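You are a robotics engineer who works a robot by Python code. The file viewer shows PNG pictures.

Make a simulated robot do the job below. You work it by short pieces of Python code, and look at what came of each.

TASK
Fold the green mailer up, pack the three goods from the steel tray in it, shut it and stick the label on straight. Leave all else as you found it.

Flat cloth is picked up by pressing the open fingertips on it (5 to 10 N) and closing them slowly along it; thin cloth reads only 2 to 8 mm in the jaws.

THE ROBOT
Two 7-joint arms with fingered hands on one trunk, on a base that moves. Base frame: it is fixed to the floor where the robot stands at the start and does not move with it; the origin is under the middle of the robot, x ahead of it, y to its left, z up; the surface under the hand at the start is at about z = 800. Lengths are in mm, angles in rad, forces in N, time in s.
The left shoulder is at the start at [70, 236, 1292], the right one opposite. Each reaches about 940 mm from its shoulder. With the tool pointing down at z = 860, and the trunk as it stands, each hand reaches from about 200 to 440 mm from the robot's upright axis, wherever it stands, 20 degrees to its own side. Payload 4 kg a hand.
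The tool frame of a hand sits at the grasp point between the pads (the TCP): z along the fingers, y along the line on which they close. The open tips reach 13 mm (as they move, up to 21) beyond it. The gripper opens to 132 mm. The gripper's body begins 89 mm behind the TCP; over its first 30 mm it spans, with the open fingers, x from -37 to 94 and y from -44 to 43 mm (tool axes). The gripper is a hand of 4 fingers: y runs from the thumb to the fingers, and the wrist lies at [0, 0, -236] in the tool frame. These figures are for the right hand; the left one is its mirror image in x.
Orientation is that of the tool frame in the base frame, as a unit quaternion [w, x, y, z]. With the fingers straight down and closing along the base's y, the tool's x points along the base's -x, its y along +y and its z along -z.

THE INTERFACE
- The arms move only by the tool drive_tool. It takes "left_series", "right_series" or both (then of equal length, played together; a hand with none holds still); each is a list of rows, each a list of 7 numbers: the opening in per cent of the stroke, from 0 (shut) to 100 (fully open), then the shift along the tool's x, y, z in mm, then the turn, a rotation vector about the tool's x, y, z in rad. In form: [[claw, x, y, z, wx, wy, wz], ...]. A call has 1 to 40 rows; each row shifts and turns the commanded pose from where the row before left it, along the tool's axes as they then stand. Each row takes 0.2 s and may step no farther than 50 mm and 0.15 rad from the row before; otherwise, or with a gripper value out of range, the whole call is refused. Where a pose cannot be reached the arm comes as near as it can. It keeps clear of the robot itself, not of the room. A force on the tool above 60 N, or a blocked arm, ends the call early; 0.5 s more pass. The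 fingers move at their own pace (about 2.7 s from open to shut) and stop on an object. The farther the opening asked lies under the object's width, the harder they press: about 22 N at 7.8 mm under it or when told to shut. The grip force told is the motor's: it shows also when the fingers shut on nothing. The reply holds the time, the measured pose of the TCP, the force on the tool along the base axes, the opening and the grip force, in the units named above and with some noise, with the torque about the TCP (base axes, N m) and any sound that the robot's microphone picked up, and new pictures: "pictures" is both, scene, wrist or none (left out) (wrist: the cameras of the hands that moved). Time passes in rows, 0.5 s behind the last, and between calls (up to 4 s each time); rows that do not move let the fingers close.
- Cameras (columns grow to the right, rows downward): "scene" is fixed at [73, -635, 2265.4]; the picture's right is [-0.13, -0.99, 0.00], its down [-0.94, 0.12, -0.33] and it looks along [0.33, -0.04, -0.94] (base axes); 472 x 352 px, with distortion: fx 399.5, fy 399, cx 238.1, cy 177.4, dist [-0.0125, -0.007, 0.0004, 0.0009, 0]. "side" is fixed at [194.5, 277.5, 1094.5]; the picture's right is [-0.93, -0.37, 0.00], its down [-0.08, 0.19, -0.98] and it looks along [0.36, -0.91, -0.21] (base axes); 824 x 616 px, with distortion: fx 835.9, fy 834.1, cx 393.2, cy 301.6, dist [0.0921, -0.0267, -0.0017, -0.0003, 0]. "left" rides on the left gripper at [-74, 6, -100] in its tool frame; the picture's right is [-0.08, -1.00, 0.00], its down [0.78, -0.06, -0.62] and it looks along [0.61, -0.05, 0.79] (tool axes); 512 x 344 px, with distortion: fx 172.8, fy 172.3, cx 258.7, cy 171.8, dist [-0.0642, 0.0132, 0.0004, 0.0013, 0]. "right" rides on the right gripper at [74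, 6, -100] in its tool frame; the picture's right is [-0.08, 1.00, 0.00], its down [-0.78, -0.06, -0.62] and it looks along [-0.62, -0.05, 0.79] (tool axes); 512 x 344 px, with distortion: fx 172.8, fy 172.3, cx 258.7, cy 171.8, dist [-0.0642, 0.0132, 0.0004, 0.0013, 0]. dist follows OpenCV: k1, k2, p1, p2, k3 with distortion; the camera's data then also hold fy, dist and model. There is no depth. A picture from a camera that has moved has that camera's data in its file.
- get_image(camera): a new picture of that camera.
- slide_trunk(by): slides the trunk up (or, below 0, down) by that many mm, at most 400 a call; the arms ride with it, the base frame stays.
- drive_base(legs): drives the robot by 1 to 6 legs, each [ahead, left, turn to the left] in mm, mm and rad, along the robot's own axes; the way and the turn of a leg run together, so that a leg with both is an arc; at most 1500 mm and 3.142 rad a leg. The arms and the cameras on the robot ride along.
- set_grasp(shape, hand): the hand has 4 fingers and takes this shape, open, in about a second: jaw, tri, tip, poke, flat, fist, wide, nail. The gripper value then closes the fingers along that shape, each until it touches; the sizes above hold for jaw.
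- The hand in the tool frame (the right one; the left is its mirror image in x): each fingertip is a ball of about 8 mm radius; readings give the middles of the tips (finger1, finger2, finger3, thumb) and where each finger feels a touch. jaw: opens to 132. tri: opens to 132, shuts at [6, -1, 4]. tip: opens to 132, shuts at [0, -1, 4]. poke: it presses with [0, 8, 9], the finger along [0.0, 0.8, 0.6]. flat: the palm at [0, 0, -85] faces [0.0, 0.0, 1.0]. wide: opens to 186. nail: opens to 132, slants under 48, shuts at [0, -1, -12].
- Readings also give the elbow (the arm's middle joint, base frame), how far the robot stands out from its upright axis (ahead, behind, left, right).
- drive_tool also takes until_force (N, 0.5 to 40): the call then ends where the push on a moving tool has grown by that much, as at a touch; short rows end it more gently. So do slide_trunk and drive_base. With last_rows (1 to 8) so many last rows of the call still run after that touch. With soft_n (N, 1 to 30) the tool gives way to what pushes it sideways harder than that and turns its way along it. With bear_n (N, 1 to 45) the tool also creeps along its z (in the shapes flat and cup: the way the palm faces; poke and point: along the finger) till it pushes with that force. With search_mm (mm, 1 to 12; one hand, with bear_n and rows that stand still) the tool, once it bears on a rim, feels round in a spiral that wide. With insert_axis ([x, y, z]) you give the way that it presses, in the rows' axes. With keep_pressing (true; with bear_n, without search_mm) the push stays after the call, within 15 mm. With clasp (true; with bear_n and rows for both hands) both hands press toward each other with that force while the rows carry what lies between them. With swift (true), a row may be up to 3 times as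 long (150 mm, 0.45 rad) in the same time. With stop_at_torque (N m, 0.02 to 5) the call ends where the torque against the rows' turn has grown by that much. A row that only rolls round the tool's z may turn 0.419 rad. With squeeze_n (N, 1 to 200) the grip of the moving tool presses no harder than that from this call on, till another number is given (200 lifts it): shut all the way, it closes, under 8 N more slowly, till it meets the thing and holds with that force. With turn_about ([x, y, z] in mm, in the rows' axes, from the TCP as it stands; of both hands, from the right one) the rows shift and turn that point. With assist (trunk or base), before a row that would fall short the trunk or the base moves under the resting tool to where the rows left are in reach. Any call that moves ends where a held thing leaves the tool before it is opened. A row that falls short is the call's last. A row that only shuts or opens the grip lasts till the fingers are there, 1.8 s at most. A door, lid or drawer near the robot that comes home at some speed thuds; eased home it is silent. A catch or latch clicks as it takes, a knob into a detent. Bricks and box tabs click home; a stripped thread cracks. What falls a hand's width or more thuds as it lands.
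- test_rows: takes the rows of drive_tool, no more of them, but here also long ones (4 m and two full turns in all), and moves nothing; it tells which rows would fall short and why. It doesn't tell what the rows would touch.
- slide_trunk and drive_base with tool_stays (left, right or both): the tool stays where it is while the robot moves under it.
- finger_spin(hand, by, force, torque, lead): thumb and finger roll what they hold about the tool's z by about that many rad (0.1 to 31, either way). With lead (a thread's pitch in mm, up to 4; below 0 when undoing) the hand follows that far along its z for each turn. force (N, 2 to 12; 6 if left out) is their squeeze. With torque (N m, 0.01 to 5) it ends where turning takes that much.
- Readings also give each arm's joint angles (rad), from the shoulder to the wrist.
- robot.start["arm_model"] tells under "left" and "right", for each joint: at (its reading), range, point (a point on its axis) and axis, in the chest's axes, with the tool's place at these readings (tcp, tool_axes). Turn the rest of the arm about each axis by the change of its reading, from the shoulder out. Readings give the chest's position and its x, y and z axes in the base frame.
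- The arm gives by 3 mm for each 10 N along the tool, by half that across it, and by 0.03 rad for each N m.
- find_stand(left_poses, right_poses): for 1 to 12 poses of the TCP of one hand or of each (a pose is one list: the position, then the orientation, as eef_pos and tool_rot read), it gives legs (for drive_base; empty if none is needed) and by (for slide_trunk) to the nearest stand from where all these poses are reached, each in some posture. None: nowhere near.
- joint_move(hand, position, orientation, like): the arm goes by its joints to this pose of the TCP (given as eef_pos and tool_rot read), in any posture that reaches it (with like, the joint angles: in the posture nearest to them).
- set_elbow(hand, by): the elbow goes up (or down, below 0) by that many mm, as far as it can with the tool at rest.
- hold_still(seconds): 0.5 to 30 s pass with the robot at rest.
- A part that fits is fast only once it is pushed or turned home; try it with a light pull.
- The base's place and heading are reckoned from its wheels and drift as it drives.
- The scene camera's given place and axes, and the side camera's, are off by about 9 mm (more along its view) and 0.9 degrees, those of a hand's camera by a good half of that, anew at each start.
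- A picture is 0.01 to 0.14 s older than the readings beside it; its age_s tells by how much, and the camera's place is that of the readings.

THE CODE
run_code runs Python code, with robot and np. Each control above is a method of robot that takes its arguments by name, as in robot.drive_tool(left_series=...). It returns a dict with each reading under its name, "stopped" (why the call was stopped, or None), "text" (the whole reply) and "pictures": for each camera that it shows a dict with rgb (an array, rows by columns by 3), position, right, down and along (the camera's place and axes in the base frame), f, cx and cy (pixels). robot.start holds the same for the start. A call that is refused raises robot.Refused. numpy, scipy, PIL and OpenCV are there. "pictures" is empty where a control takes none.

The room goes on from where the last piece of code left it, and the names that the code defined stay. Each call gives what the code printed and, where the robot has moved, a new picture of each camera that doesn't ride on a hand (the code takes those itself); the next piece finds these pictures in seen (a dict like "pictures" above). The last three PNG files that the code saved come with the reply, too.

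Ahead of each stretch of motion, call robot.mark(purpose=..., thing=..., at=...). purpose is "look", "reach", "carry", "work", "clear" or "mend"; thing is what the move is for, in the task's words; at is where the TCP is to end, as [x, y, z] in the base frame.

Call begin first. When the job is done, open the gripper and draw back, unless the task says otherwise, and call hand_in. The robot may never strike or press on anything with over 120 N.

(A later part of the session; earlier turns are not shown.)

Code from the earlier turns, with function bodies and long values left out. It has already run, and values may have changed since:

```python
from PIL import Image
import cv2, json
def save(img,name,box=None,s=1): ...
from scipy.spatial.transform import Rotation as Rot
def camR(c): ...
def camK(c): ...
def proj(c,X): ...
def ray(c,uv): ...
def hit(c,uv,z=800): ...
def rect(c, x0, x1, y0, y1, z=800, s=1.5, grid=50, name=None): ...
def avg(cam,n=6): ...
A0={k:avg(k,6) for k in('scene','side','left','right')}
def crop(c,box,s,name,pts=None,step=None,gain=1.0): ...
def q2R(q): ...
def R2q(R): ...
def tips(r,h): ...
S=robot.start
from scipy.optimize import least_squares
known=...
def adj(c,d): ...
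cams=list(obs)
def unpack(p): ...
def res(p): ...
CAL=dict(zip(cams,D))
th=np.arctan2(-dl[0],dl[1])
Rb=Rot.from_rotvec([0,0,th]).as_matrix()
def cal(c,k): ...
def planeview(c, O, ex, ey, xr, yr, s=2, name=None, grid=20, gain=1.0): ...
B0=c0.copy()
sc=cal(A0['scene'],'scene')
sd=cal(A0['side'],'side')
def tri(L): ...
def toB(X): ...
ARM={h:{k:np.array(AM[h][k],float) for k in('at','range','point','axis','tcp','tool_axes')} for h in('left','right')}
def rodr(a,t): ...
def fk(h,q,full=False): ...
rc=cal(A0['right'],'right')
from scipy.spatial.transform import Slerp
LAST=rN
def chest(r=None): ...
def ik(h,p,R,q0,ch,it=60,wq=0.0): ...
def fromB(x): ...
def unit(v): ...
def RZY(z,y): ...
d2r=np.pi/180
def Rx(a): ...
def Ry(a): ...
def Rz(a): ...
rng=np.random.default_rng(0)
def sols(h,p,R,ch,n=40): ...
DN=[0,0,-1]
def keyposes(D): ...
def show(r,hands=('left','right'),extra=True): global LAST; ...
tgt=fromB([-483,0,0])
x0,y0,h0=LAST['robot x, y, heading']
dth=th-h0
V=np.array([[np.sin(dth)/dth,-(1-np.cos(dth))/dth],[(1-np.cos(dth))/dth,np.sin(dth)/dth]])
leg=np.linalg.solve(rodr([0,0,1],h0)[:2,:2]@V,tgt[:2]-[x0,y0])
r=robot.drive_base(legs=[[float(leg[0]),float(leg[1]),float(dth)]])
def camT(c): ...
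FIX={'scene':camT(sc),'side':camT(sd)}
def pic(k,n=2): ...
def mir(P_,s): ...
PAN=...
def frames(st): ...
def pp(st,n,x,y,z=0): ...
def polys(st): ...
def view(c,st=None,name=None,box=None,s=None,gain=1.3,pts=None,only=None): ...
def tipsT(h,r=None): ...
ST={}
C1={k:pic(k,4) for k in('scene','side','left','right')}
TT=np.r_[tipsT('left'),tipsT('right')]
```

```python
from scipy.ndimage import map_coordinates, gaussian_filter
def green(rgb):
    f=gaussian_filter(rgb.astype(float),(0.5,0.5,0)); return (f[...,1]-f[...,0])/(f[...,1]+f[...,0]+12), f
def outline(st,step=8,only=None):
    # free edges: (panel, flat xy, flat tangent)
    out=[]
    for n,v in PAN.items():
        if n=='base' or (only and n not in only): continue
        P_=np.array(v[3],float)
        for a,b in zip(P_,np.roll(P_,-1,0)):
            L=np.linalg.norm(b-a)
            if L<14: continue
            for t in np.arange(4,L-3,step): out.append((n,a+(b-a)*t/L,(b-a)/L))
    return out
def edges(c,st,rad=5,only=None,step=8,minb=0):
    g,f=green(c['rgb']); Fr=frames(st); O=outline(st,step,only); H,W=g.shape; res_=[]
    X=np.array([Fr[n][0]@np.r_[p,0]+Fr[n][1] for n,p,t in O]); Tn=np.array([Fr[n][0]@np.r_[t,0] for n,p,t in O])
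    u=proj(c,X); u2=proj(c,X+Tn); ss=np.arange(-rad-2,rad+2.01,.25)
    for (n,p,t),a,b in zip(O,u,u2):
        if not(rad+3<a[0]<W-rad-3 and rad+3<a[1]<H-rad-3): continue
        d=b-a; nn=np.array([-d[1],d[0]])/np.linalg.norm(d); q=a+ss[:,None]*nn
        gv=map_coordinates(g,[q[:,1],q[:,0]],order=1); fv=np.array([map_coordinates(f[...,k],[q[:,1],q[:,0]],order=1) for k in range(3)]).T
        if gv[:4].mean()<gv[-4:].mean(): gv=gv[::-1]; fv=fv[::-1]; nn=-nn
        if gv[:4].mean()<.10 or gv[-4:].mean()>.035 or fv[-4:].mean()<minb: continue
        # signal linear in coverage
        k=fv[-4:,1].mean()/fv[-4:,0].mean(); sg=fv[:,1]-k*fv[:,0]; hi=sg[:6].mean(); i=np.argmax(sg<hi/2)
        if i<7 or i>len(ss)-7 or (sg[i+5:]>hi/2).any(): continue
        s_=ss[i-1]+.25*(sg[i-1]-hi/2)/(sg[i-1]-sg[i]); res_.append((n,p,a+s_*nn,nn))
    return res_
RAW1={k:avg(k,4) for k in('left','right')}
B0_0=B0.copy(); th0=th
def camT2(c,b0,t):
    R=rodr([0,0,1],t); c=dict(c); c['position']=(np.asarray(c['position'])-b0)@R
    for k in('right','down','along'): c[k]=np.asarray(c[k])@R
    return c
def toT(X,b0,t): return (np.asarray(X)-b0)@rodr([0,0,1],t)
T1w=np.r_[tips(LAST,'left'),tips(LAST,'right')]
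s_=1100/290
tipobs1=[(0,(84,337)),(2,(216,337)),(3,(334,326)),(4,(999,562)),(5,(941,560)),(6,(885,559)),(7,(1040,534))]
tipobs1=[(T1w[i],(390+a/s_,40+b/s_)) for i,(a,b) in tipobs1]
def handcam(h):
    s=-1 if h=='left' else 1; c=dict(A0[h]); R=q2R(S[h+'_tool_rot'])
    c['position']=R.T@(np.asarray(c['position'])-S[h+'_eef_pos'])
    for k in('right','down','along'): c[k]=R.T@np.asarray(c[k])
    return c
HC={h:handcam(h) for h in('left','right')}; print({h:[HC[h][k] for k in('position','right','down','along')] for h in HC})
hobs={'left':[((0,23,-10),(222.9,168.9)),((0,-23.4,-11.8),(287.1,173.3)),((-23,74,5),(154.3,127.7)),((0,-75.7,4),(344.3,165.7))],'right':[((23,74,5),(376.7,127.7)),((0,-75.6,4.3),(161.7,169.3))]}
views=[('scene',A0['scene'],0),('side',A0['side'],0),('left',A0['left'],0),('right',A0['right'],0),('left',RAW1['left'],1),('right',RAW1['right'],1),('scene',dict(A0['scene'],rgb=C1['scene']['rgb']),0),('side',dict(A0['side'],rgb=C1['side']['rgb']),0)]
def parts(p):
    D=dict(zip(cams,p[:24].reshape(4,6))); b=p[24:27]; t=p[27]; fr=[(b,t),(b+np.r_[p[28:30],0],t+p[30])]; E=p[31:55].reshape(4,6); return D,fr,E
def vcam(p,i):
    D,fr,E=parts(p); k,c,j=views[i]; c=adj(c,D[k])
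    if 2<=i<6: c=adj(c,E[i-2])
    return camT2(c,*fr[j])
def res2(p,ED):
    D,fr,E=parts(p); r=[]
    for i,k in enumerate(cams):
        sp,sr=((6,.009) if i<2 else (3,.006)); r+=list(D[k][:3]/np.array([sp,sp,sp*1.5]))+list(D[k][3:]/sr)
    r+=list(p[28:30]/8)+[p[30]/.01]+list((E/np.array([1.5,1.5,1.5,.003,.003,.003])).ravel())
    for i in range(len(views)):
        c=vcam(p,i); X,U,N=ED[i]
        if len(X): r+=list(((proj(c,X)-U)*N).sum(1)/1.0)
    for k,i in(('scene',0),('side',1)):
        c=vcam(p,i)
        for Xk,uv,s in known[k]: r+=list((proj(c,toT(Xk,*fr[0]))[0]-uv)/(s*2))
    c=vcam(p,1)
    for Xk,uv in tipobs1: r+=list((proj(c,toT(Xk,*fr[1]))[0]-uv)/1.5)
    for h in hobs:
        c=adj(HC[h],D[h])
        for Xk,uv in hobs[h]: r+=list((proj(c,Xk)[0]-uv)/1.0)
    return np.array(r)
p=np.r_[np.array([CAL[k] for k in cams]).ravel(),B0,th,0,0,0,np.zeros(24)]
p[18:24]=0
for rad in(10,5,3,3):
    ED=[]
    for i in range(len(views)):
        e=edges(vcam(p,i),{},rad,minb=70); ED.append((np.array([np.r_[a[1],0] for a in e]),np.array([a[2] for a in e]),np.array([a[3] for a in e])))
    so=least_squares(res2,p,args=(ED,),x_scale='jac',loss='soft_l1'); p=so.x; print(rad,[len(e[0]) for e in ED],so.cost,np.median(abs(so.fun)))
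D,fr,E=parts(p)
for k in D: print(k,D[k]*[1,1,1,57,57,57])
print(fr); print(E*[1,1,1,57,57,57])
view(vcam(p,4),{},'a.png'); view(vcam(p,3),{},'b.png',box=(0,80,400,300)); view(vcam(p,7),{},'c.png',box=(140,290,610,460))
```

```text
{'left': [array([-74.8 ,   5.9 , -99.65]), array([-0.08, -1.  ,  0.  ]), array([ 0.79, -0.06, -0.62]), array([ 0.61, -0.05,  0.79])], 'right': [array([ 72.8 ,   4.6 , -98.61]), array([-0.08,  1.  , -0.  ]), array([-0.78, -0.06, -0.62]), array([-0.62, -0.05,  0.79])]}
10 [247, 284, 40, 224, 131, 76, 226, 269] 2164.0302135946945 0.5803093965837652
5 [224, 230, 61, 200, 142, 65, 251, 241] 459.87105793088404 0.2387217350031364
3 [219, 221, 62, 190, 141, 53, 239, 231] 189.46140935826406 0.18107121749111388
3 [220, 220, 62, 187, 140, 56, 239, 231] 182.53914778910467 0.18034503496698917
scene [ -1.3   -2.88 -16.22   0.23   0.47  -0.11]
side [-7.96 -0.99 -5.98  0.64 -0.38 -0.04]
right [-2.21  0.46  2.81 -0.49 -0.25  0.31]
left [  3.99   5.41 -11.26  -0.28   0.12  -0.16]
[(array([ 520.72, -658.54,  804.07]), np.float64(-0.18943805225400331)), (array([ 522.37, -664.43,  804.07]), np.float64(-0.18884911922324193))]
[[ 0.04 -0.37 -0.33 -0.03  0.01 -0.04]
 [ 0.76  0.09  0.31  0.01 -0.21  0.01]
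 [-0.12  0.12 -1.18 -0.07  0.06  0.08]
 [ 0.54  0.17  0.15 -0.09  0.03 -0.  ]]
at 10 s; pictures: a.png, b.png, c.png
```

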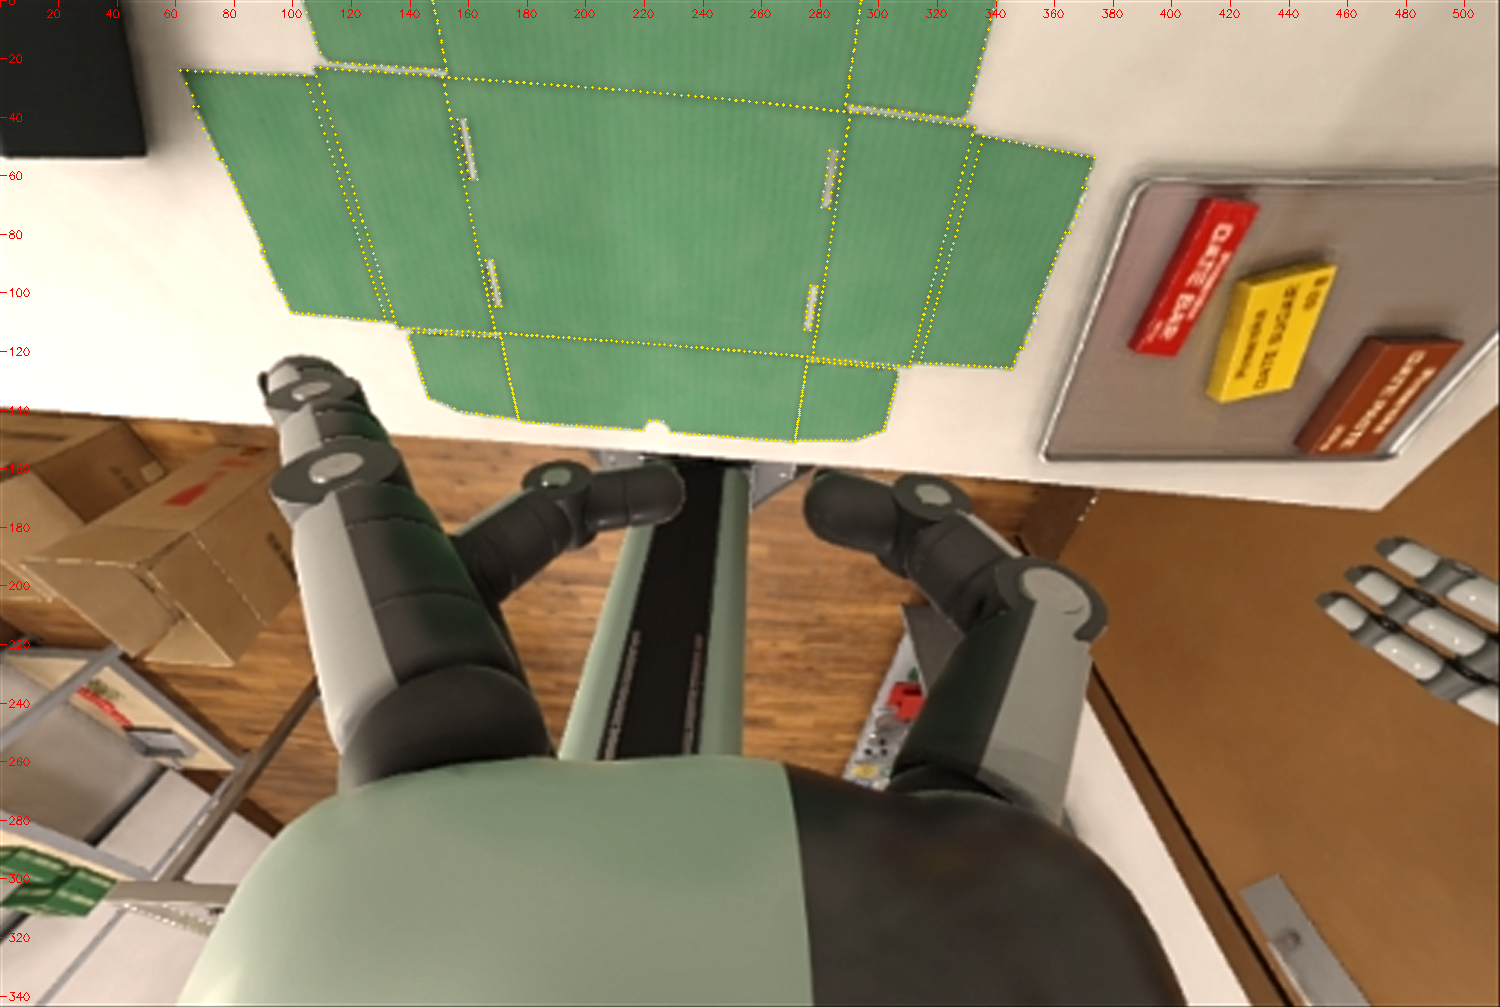

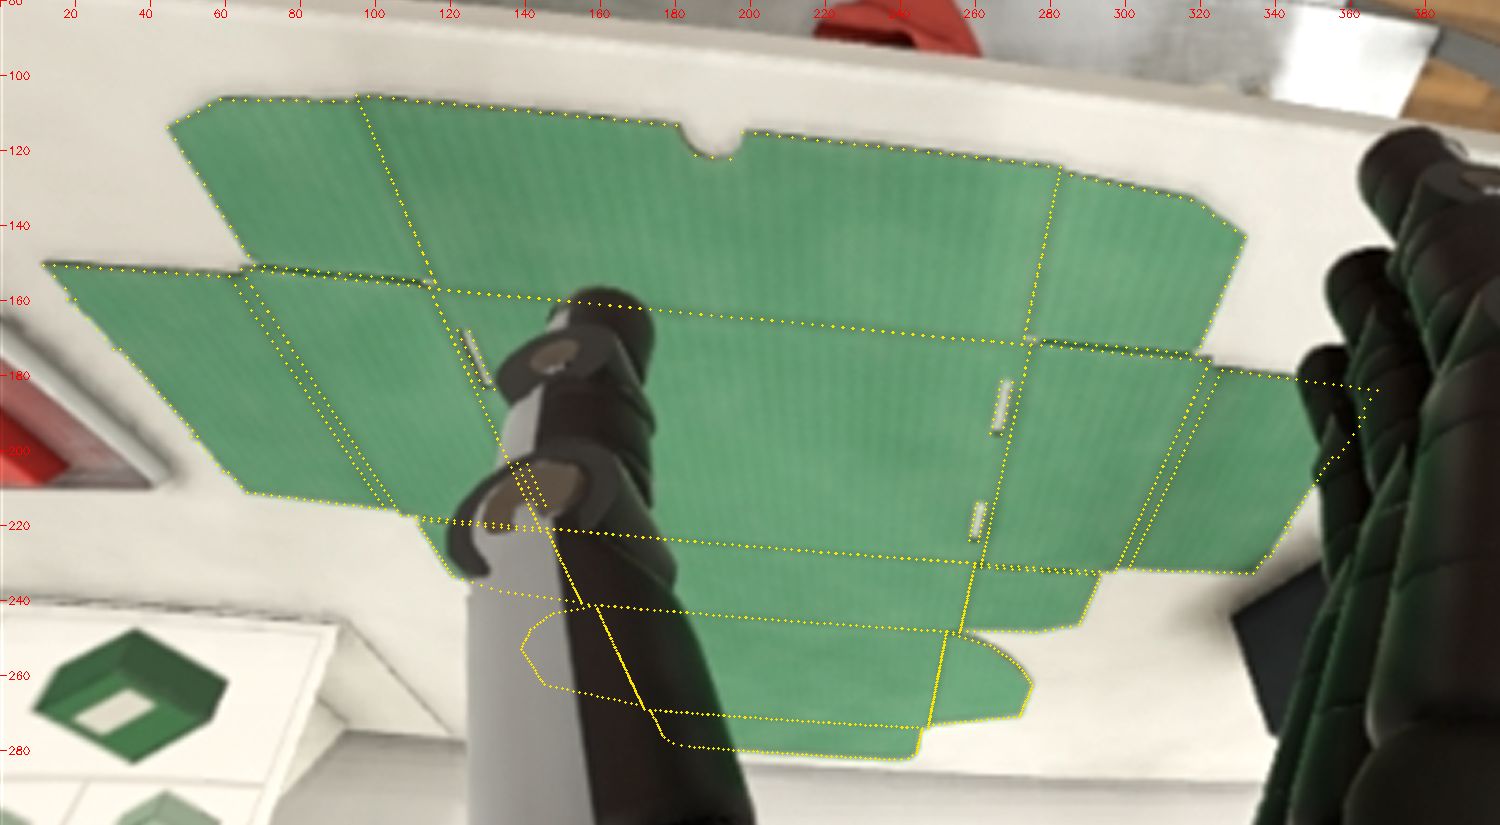

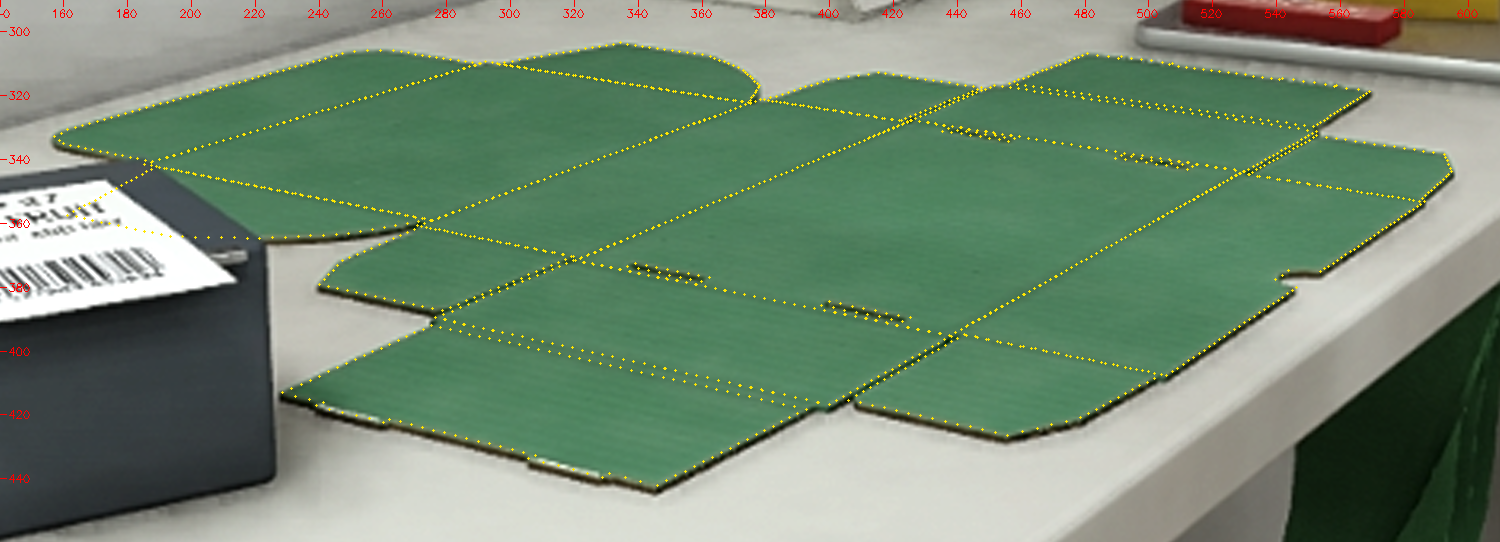

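```python
from scipy.interpolate import PchipInterpolator
CAL=dict(D); FIX={'scene':vcam(p,0),'side':vcam(p,1)}; B0,th=fr[1][0].copy(),fr[1][1]; Rb=rodr([0,0,1],th)
HC_CAL={h:adj(HC[h],CAL[h]) for h in HC}
for h in hobs: print(h,[(proj(HC_CAL[h],a)[0]-b).round(1).tolist() for a,b in hobs[h]])
view(FIX['scene']|{'rgb':C1['scene']['rgb']},None,'a.png',box=(200,130,460,250),pts=np.r_[tipsT('left'),tipsT('right')])
def pose(h,r=None):
    r=r or LAST; return toB(r[h+'_eef_pos']),Rb.T@q2R(r[h+'_tool_rot'])
CMD={h:pose(h) for h in('left','right')}; CLAW={'left':22,'right':100}
def sync(*hs):
    for h in hs: CMD[h]=pose(h)
def ang(A,B): return np.linalg.norm(Rot.from_matrix(A.T@B).as_rotvec())
def plan(h,wps,v=30,w=0.11,n=None,ease=True,start=None):
    p0,R0=start or CMD[h]; Ps=[np.array(p0,float)];Rs=[R0];Cs=[CLAW[h]]
    for wp in wps:
        Ps.append(Ps[-1] if wp[0] is None else np.array(wp[0],float)); Rs.append(Rs[-1] if len(wp)<2 or wp[1] is None else wp[1]); Cs.append(Cs[-1] if len(wp)<3 or wp[2] is None else wp[2])
    dt=[max(np.linalg.norm(Ps[i+1]-Ps[i])/(wps[i][3] if len(wps[i])>3 else v),ang(Rs[i],Rs[i+1])/w,abs(Cs[i+1]-Cs[i])/9,1e-3) for i in range(len(wps))]
    t=np.r_[0,np.cumsum(dt)]; N=n or max(1,int(np.ceil(t[-1]*(1.2 if ease else 1))))
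    s=np.arange(1,N+1)/N
    if ease: s=s-0.25*np.sin(2*np.pi*s)/(2*np.pi)
    tt=np.clip(s*t[-1],0,t[-1]); fp=PchipInterpolator(t,np.array(Ps)); sl=Slerp(t,Rot.from_matrix(np.array(Rs)))
    return [(fp(x),sl(x).as_matrix(),float(np.interp(x,t,Cs))) for x in tt]
def rows(h,seq):
    p0,R0=CMD[h]; out=[]
    for p1,R1,c in seq:
        out.append([float(np.clip(c,0,100))]+[float(x) for x in R0.T@(p1-p0)]+[float(x) for x in Rot.from_matrix(R0.T@R1).as_rotvec()]); p0,R0=p1,R1
    return out
def pad(seqs):
    N=max(len(s) for s in seqs.values()); return {h:s+[s[-1]]*(N-len(s)) for h,s in seqs.items()}
def test(**seqs):
    seqs=pad(seqs); t=robot.test_rows(**{h+'_series':rows(h,s) for h,s in seqs.items()})['text']
    print(len(list(seqs.values())[0]),'rows:',' | '.join(l for l in t.split('\n') if 'fingertips at' not in l)); return 'every row is in reach' in t
def run(left=None,right=None,quiet=False,**kw):
    seqs=pad({h:s for h,s in(('left',left),('right',right)) if s}); N=len(list(seqs.values())[0])
    for a in range(0,N,40):
        r=robot.drive_tool(**{h+'_series':rows(h,s[a:a+40]) for h,s in seqs.items()},**kw)
        globals()['LAST']=r
        for h,s in seqs.items():
            e=s[a:a+40][-1]; CMD[h]=(e[0],e[1]); CLAW[h]=e[2]
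            if r['stopped'] or 'bear_n' in kw or 'short' in r['text']: sync(h)
        if r['stopped']: break
    if not quiet:
        show(r,tuple(seqs))
        for h,s in seqs.items(): print('   err',h,(pose(h)[0]-s[-1][0]).round(1),round(ang(pose(h)[1],s[-1][1]),3))
    return r
def mark(purpose,thing,at): robot.mark(purpose=purpose,thing=thing,at=[float(x) for x in fromB(at)])
def chT(): cp,cR=chest(); return toB(cp),Rb.T@cR
def jmove(h,p,R,like=None):
    kw={} if like is None else {'like':[float(x) for x in like]}
    r=robot.joint_move(hand=h,position=[float(x) for x in fromB(p)],orientation=[float(x) for x in R2q(Rb@R)],**kw); show(r,(h,)); CMD[h]=(np.array(p,float),R); return r
def sim(h,seq,q=None):
    q=np.array(LAST[h+'_joint angles']) if q is None else q; out=[]
    for p1,R1,c in seq:
        q,ep,er=ik(h,p1,R1,q,chT()); out.append(np.r_[q,ep,er])
    return np.array(out)
sync('left','right'); print(CMD)
RFH=Ry(-4)@RZY(DN,[-1,0,0]); print(RFH)
sq=plan('left',[([-60,40,200],Rz(45)@RZY(DN,[0,1,0])),([-143,85,45],RFH,28)]); test(left=sq); print(sim('left',sq)[[len(sq)//2,-1]])
for s_ in sols('right',np.array([15,-40,60.]),RZY(DN,[0,1,0]),chT(),10)[:4]: print(s_,fk('right',s_[1],True)[2][3])
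```

```text
left [[-0.0, -0.1], [-1.6, 0.7], [1.1, -0.5], [0.5, 0.3]]
right [[-0.3, -0.5], [-0.3, 0.5]]
{'left': (array([-10.68, -70.73, 266.33]), array([[-1.  , -0.01, -0.  ],
       [-0.01,  1.  ,  0.  ],
       [ 0.  ,  0.  , -1.  ]])), 'right': (array([-109.24, -525.62,  184.03]), array([[-1.  , -0.01, -0.  ],
       [-0.01,  1.  , -0.  ],
       [ 0.  , -0.  , -1.  ]]))}
[[ 0.   -1.    0.07]
 [-1.    0.    0.  ]
 [ 0.   -0.07 -1.  ]]
18 rows: every row is in reach
[[ 1.65  0.29 -1.86  1.96 -1.3  -0.03 -0.59  0.    0.  ]
 [ 1.34  0.34 -2.03  2.02 -1.18 -0.49  0.06  0.    0.  ]]
(np.float64(0.1892666335541362), array([ 1.3 ,  0.29, -1.76,  1.45, -1.28, -0.23,  1.17])) [ 394.65 -301.09  -94.34]
(np.float64(0.14823781383775936), array([ 0.25, -0.05, -0.47,  1.61,  0.24, -1.86, -1.32])) [ 179.18 -201.29 -327.51]
(np.float64(0.14663607065586937), array([ 1.26,  0.29, -1.69,  1.44, -1.32, -0.27,  1.14])) [ 390.69 -303.04 -105.77]
(np.float64(0.14621643148585606), array([ 0.21, -0.15, -0.27,  1.6 , -0.29, -1.86, -0.98])) [ 168.65 -173.62 -327.17]
at 10 s; pictures: scene, side, a.png
```

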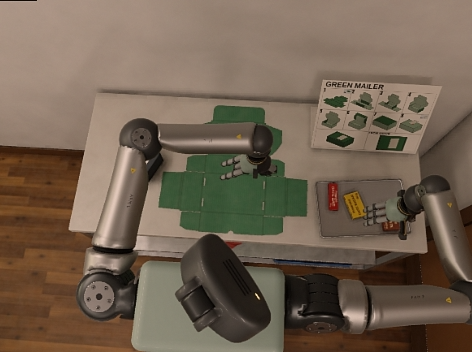

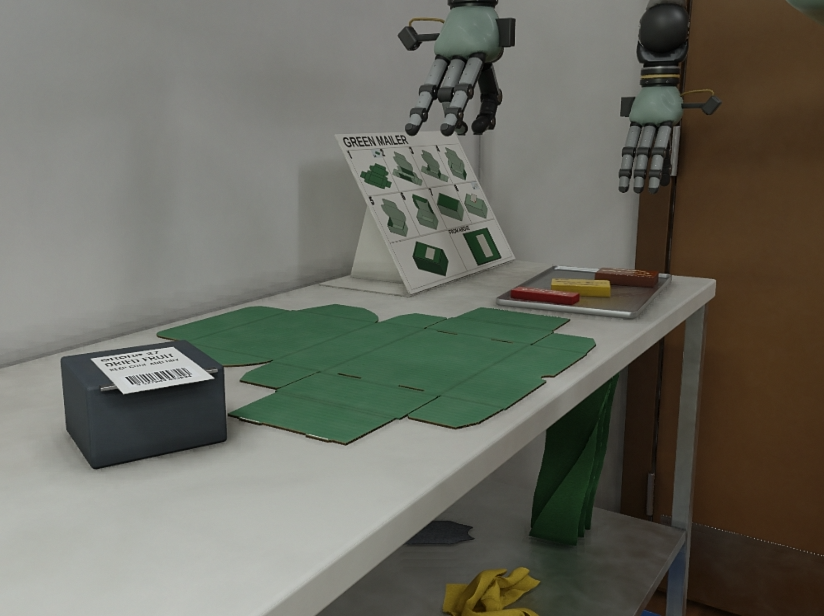

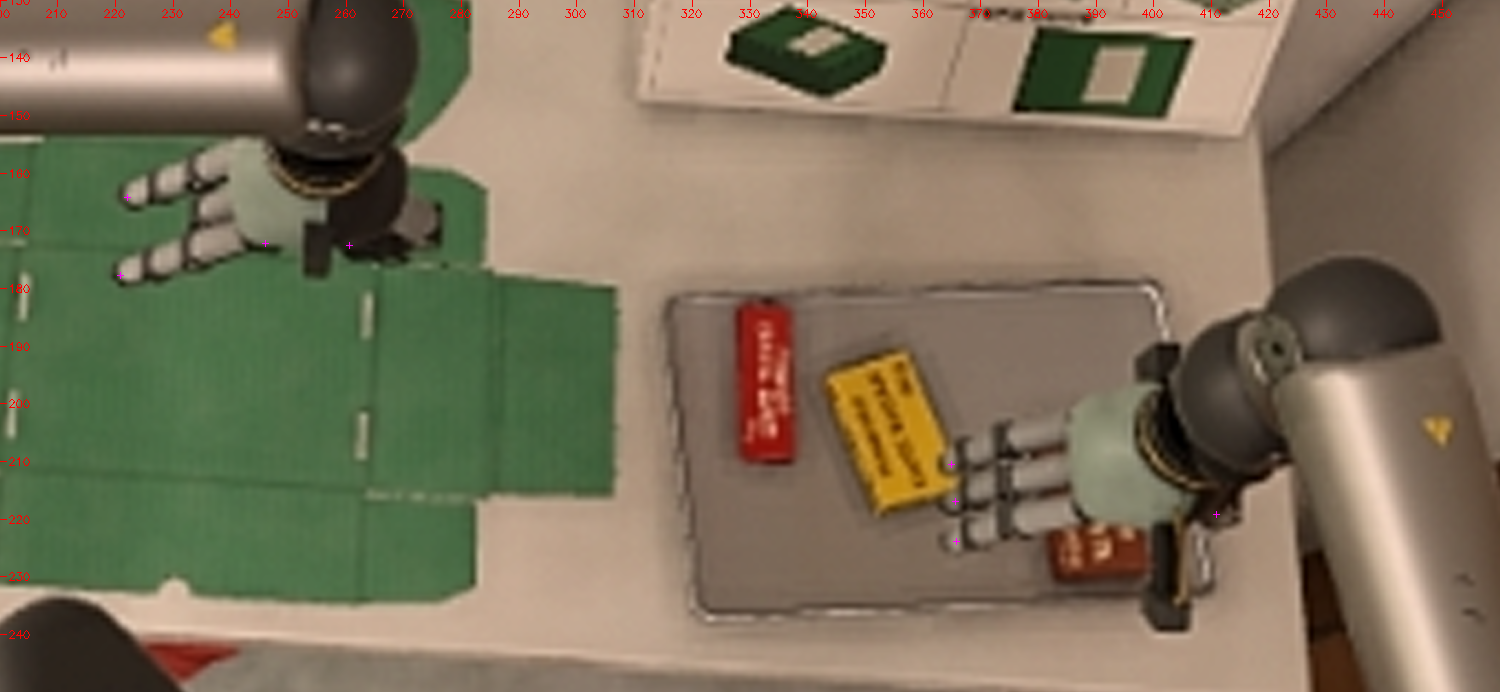

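```python
mark('reach','green mailer front wall',[-143,85,45])
run(left=sq)
mark('reach','green mailer floor',[15,-40,18])
RV=RZY(DN,[0,1,0])
r=jmove('right',[15,-40,75],RV,like=[1.15,0.3,-1.98,1.45,-1.1,-0.38,1.2])
print(r['trunk travel left (down, up)'])
```

```text
t 13.8 stopped: None
left B [-142.6   84.6   44.5] z [ 0.07  0.   -1.  ] y [-1.    0.   -0.07] F [-0.2 -1.2  0.5] open 35.4 grip 0.0 q [1.414, 0.291, -2.121, 2.028, -1.098, -0.463, 0.105]
   err left [ 0.4 -0.4 -0.5] 0.006
t 18.5 stopped: None
right B [ 15.9 -39.6  75.1] z [-0. -0. -1.] y [ 0.  1. -0.] F [-0.6  0.6  0.3] open 131.4 grip 0.0 q [1.347, 0.298, -1.775, 1.51, -1.288, -0.199, 1.216]
[-840.0, 100.0]
at 18 s; pictures: scene, side
```

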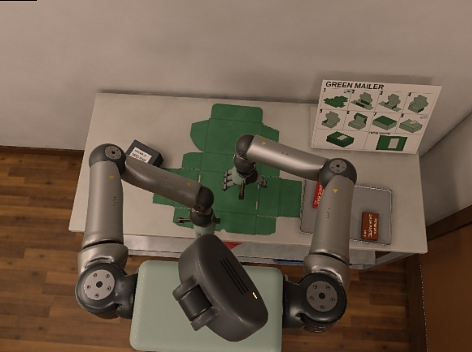

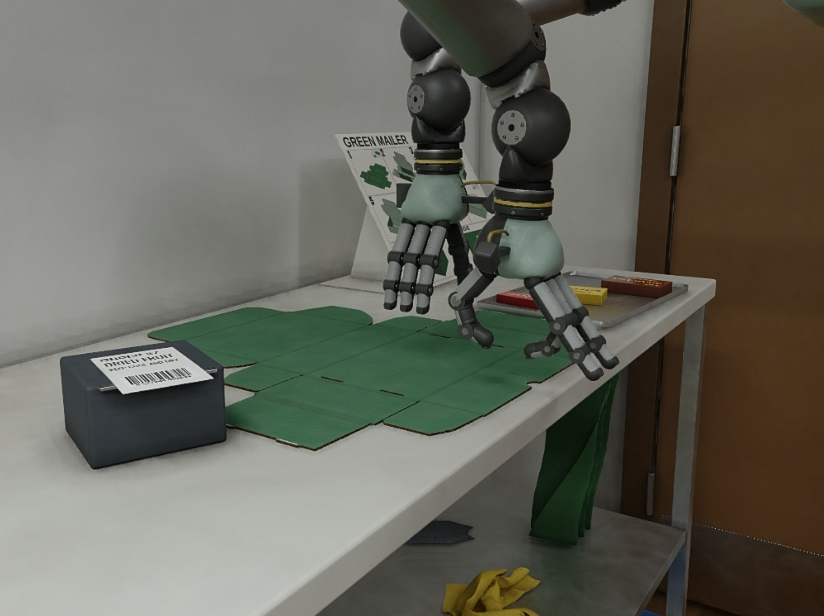

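```python
print(r['text'])
C2={k:pic(k,4) for k in('scene','side','left','right')}
ex_,ey_=np.array([1,0,0.]),np.array([0,1,0.])
a=planeview(FIX['scene']|{'rgb':A0['scene']['rgb']},[0,0,5],ex_,ey_,(-220,430),(-760,480),1.2,None,grid=50,gain=1.4)
b=planeview(C2['scene'],[0,0,5],ex_,ey_,(-220,430),(-760,480),1.2,None,grid=50,gain=1.4)
Image.fromarray(np.r_[a,b]).save('a.png')
view(C2['right'],ST,'b.png'); view(C2['side'],None,'c.png',box=(130,230,730,480),gain=1.6)
```

```text
time_s: 18.5
left_eef_pos: [397.7, -553.8, 848.9]
left_tool_rot: [0.024, -0.635, 0.771, -0.027]
left_wrist_force: [0.8, 0.4, 0.4]
left_ft_torque: [0.0, 0.0, 0.03]
left_opening: 35.4
left_grip_force: 0.0
left_shape: nail
left_fingertips: [[-23.0, 101.1, -10.7], [0.4, 25.1, -10.9], [23.2, 101.8, -11.1], [0.2, -28.6, -12.3]]
left_joint angles: [1.415, 0.29, -2.119, 2.033, -1.101, -0.463, 0.11]
left_elbow: [501.6, -328.3, 1289.8]
right_eef_pos: [530.6, -706.3, 879.2]
right_tool_rot: [-0.002, 0.095, 0.995, -0.001]
right_wrist_force: [-0.5, 0.7, 0.3]
right_ft_torque: [0.03, -0.03, -0.02]
right_opening: 131.4
right_grip_force: 0.0
right_shape: jaw
right_fingertips: [[23.2, 74.2, 4.7], [-0.3, 73.6, 4.9], [-22.4, 74.5, 5.4], [0.3, -77.0, 3.1]]
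right_joint angles: [1.347, 0.298, -1.775, 1.51, -1.288, -0.199, 1.216]
right_elbow: [385.3, -936.7, 1277.0]
trunk travel left (down, up): [-840.0, 100.0]
robot x, y, heading: [46.8, -559.1, -0.178]
stands out: [576.0, 288.0, 381.0, 381.0]
chest position: [51.8, -560.2, 1358.3]
chest axes: [[0.9841, -0.1775, -0.0038], [0.1775, 0.9841, 0.0], [0.0037, -0.0006, 1.0]]
at 18 s; pictures: a.png, b.png, c.png
```

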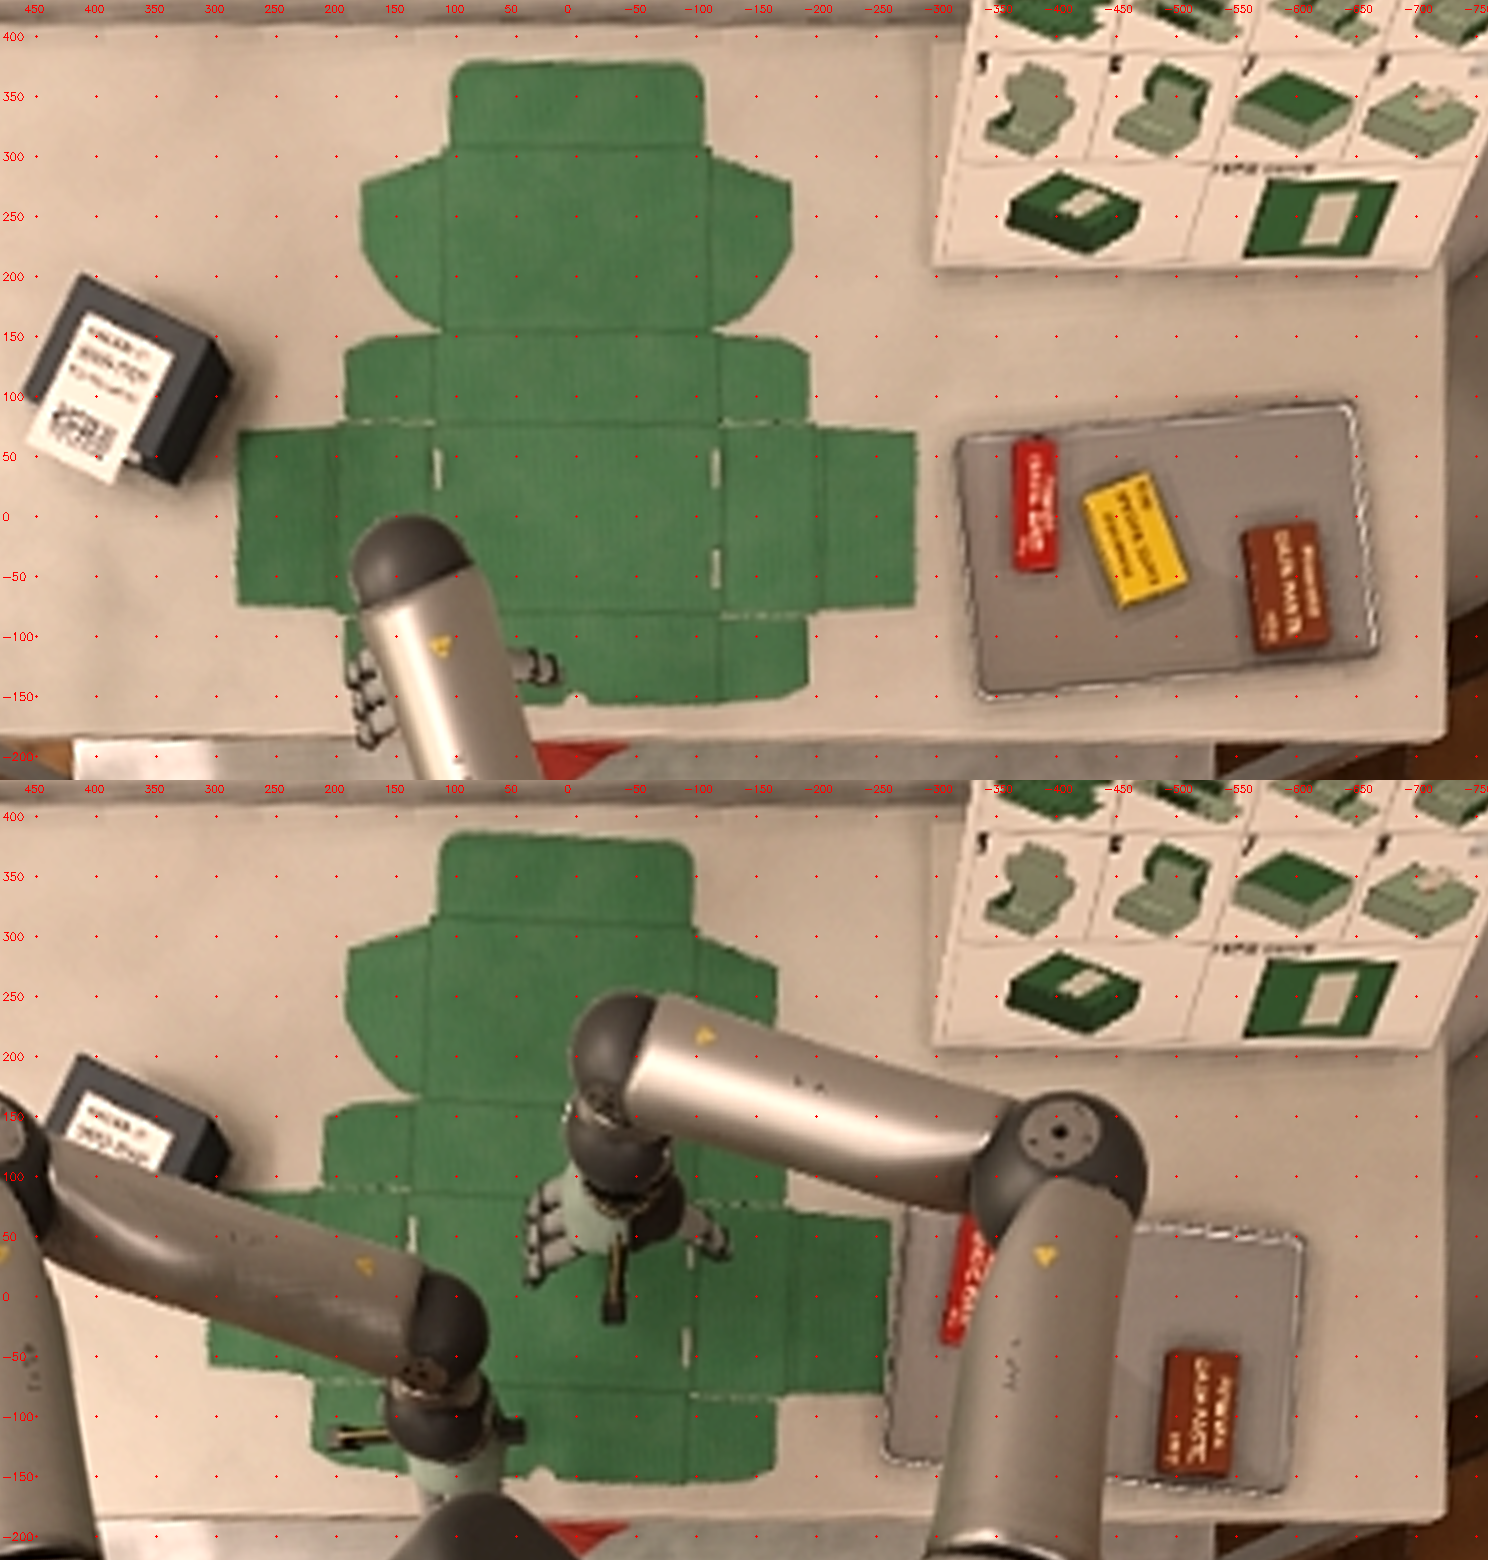

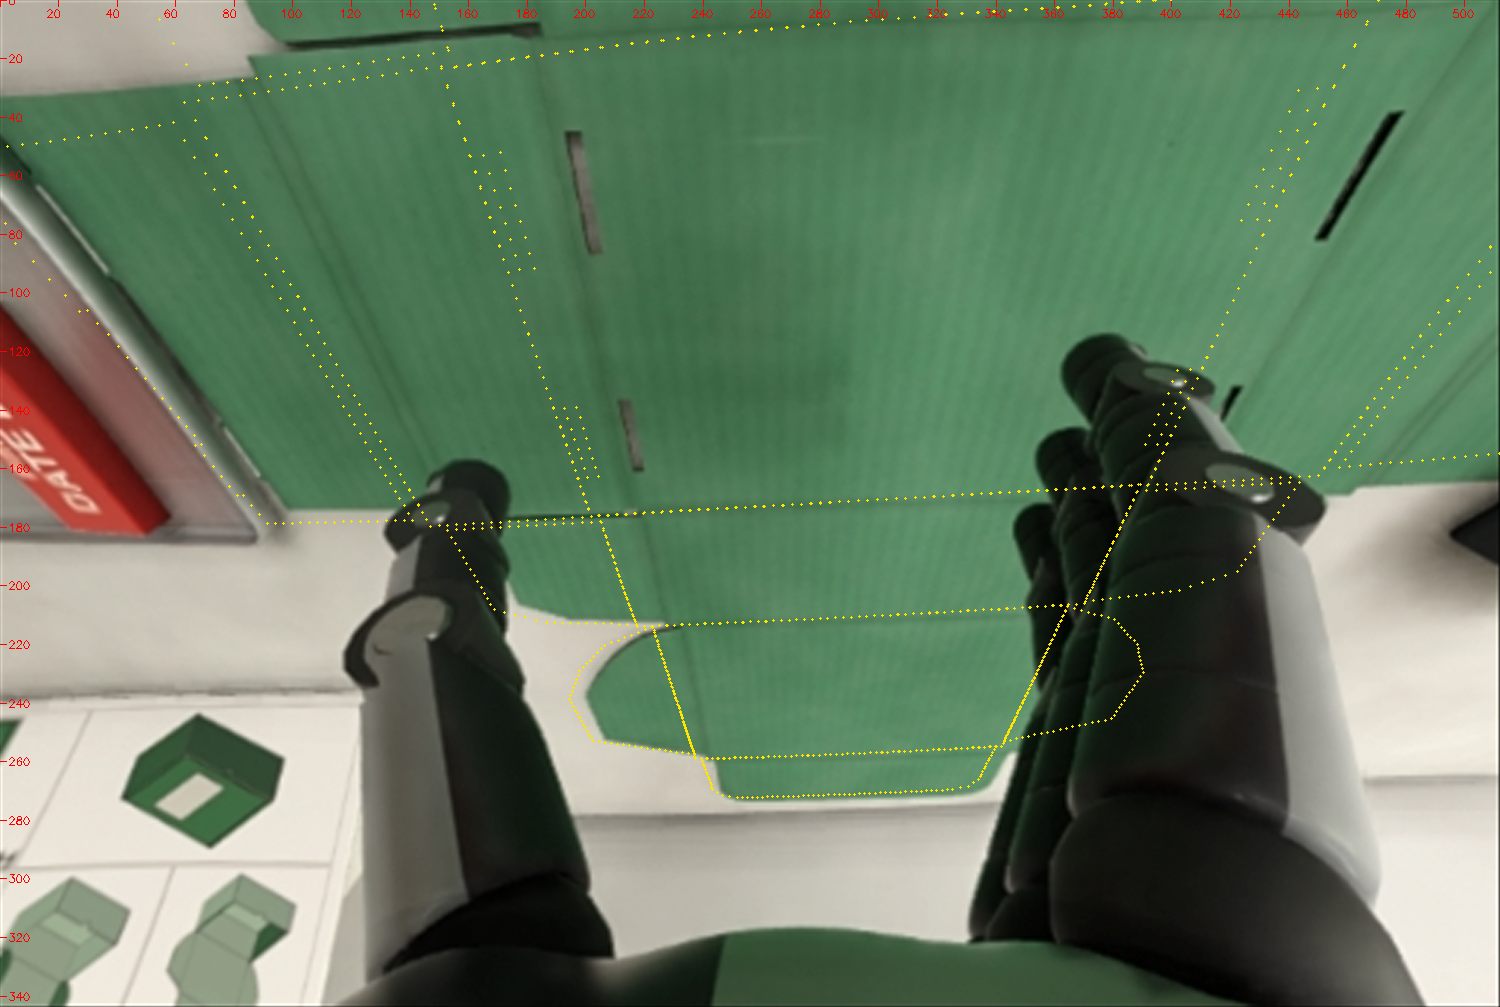

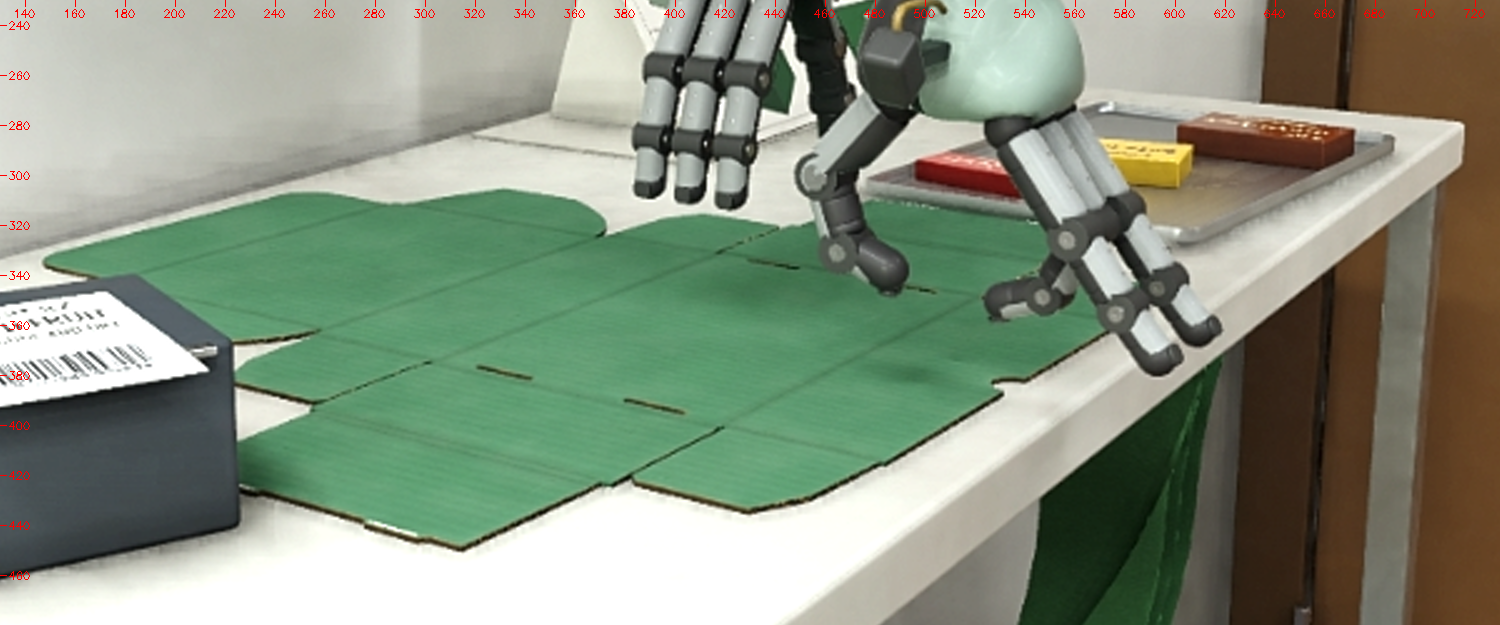

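```python
def fit(C,st,keys,rads=(8,5,3,2),only=None,wts=None,minb=60,verbose=True):
    st=dict(st); x0=np.array([st.get(k,0) for k in keys],float); x=x0.copy()
    for rad in rads:
        ED={k:edges(c,st,rad,only=only,minb=minb) for k,c in C.items()}
        def rs(x):
            s2=dict(st); s2.update(zip(keys,x)); Fr=frames(s2); r=list((x-x0)/30)
            for k,e in ED.items():
                if not e: continue
                X=np.array([Fr[a[0]][0]@np.r_[a[1],0]+Fr[a[0]][1] for a in e])
                r+=list(((proj(C[k],X)-np.array([a[2] for a in e]))*np.array([a[3] for a in e])).sum(1)*(wts or {}).get(k,1 if k in FIX else .4))
            return np.array(r)
        so=least_squares(rs,x,loss='cauchy',f_scale=max(.5,rad/4)); x=so.x; st.update(zip(keys,map(float,x)))
    if verbose: print({k:round(st[k],1) for k in keys},{k:len(e) for k,e in ED.items()},'med',np.median(abs(so.fun)).round(2))
    return st
ST=fit(C2,{'x':4,'y':22,'yaw':-2},['x','y','yaw'])
for k in C2: fit({k:C2[k]},ST,['x','y','yaw'],rads=(5,3))
view(C2['left'],ST,'a.png'); view(C2['right'],ST,'b.png')
```

```text
{'x': 4.7, 'y': 23.0, 'yaw': -2.3} {'scene': 190, 'side': 175, 'left': 70, 'right': 91} med 0.23
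{'x': 5.4, 'y': 23.0, 'yaw': -2.3} {'scene': 184} med 0.18
{'x': 4.8, 'y': 23.0, 'yaw': -2.2} {'side': 188} med 0.18
{'x': 3.4, 'y': 20.1, 'yaw': -2.2} {'left': 78} med 0.17
{'x': 5.3, 'y': 23.9, 'yaw': -2.6} {'right': 96} med 0.31
at 18 s; pictures: a.png, b.png
```

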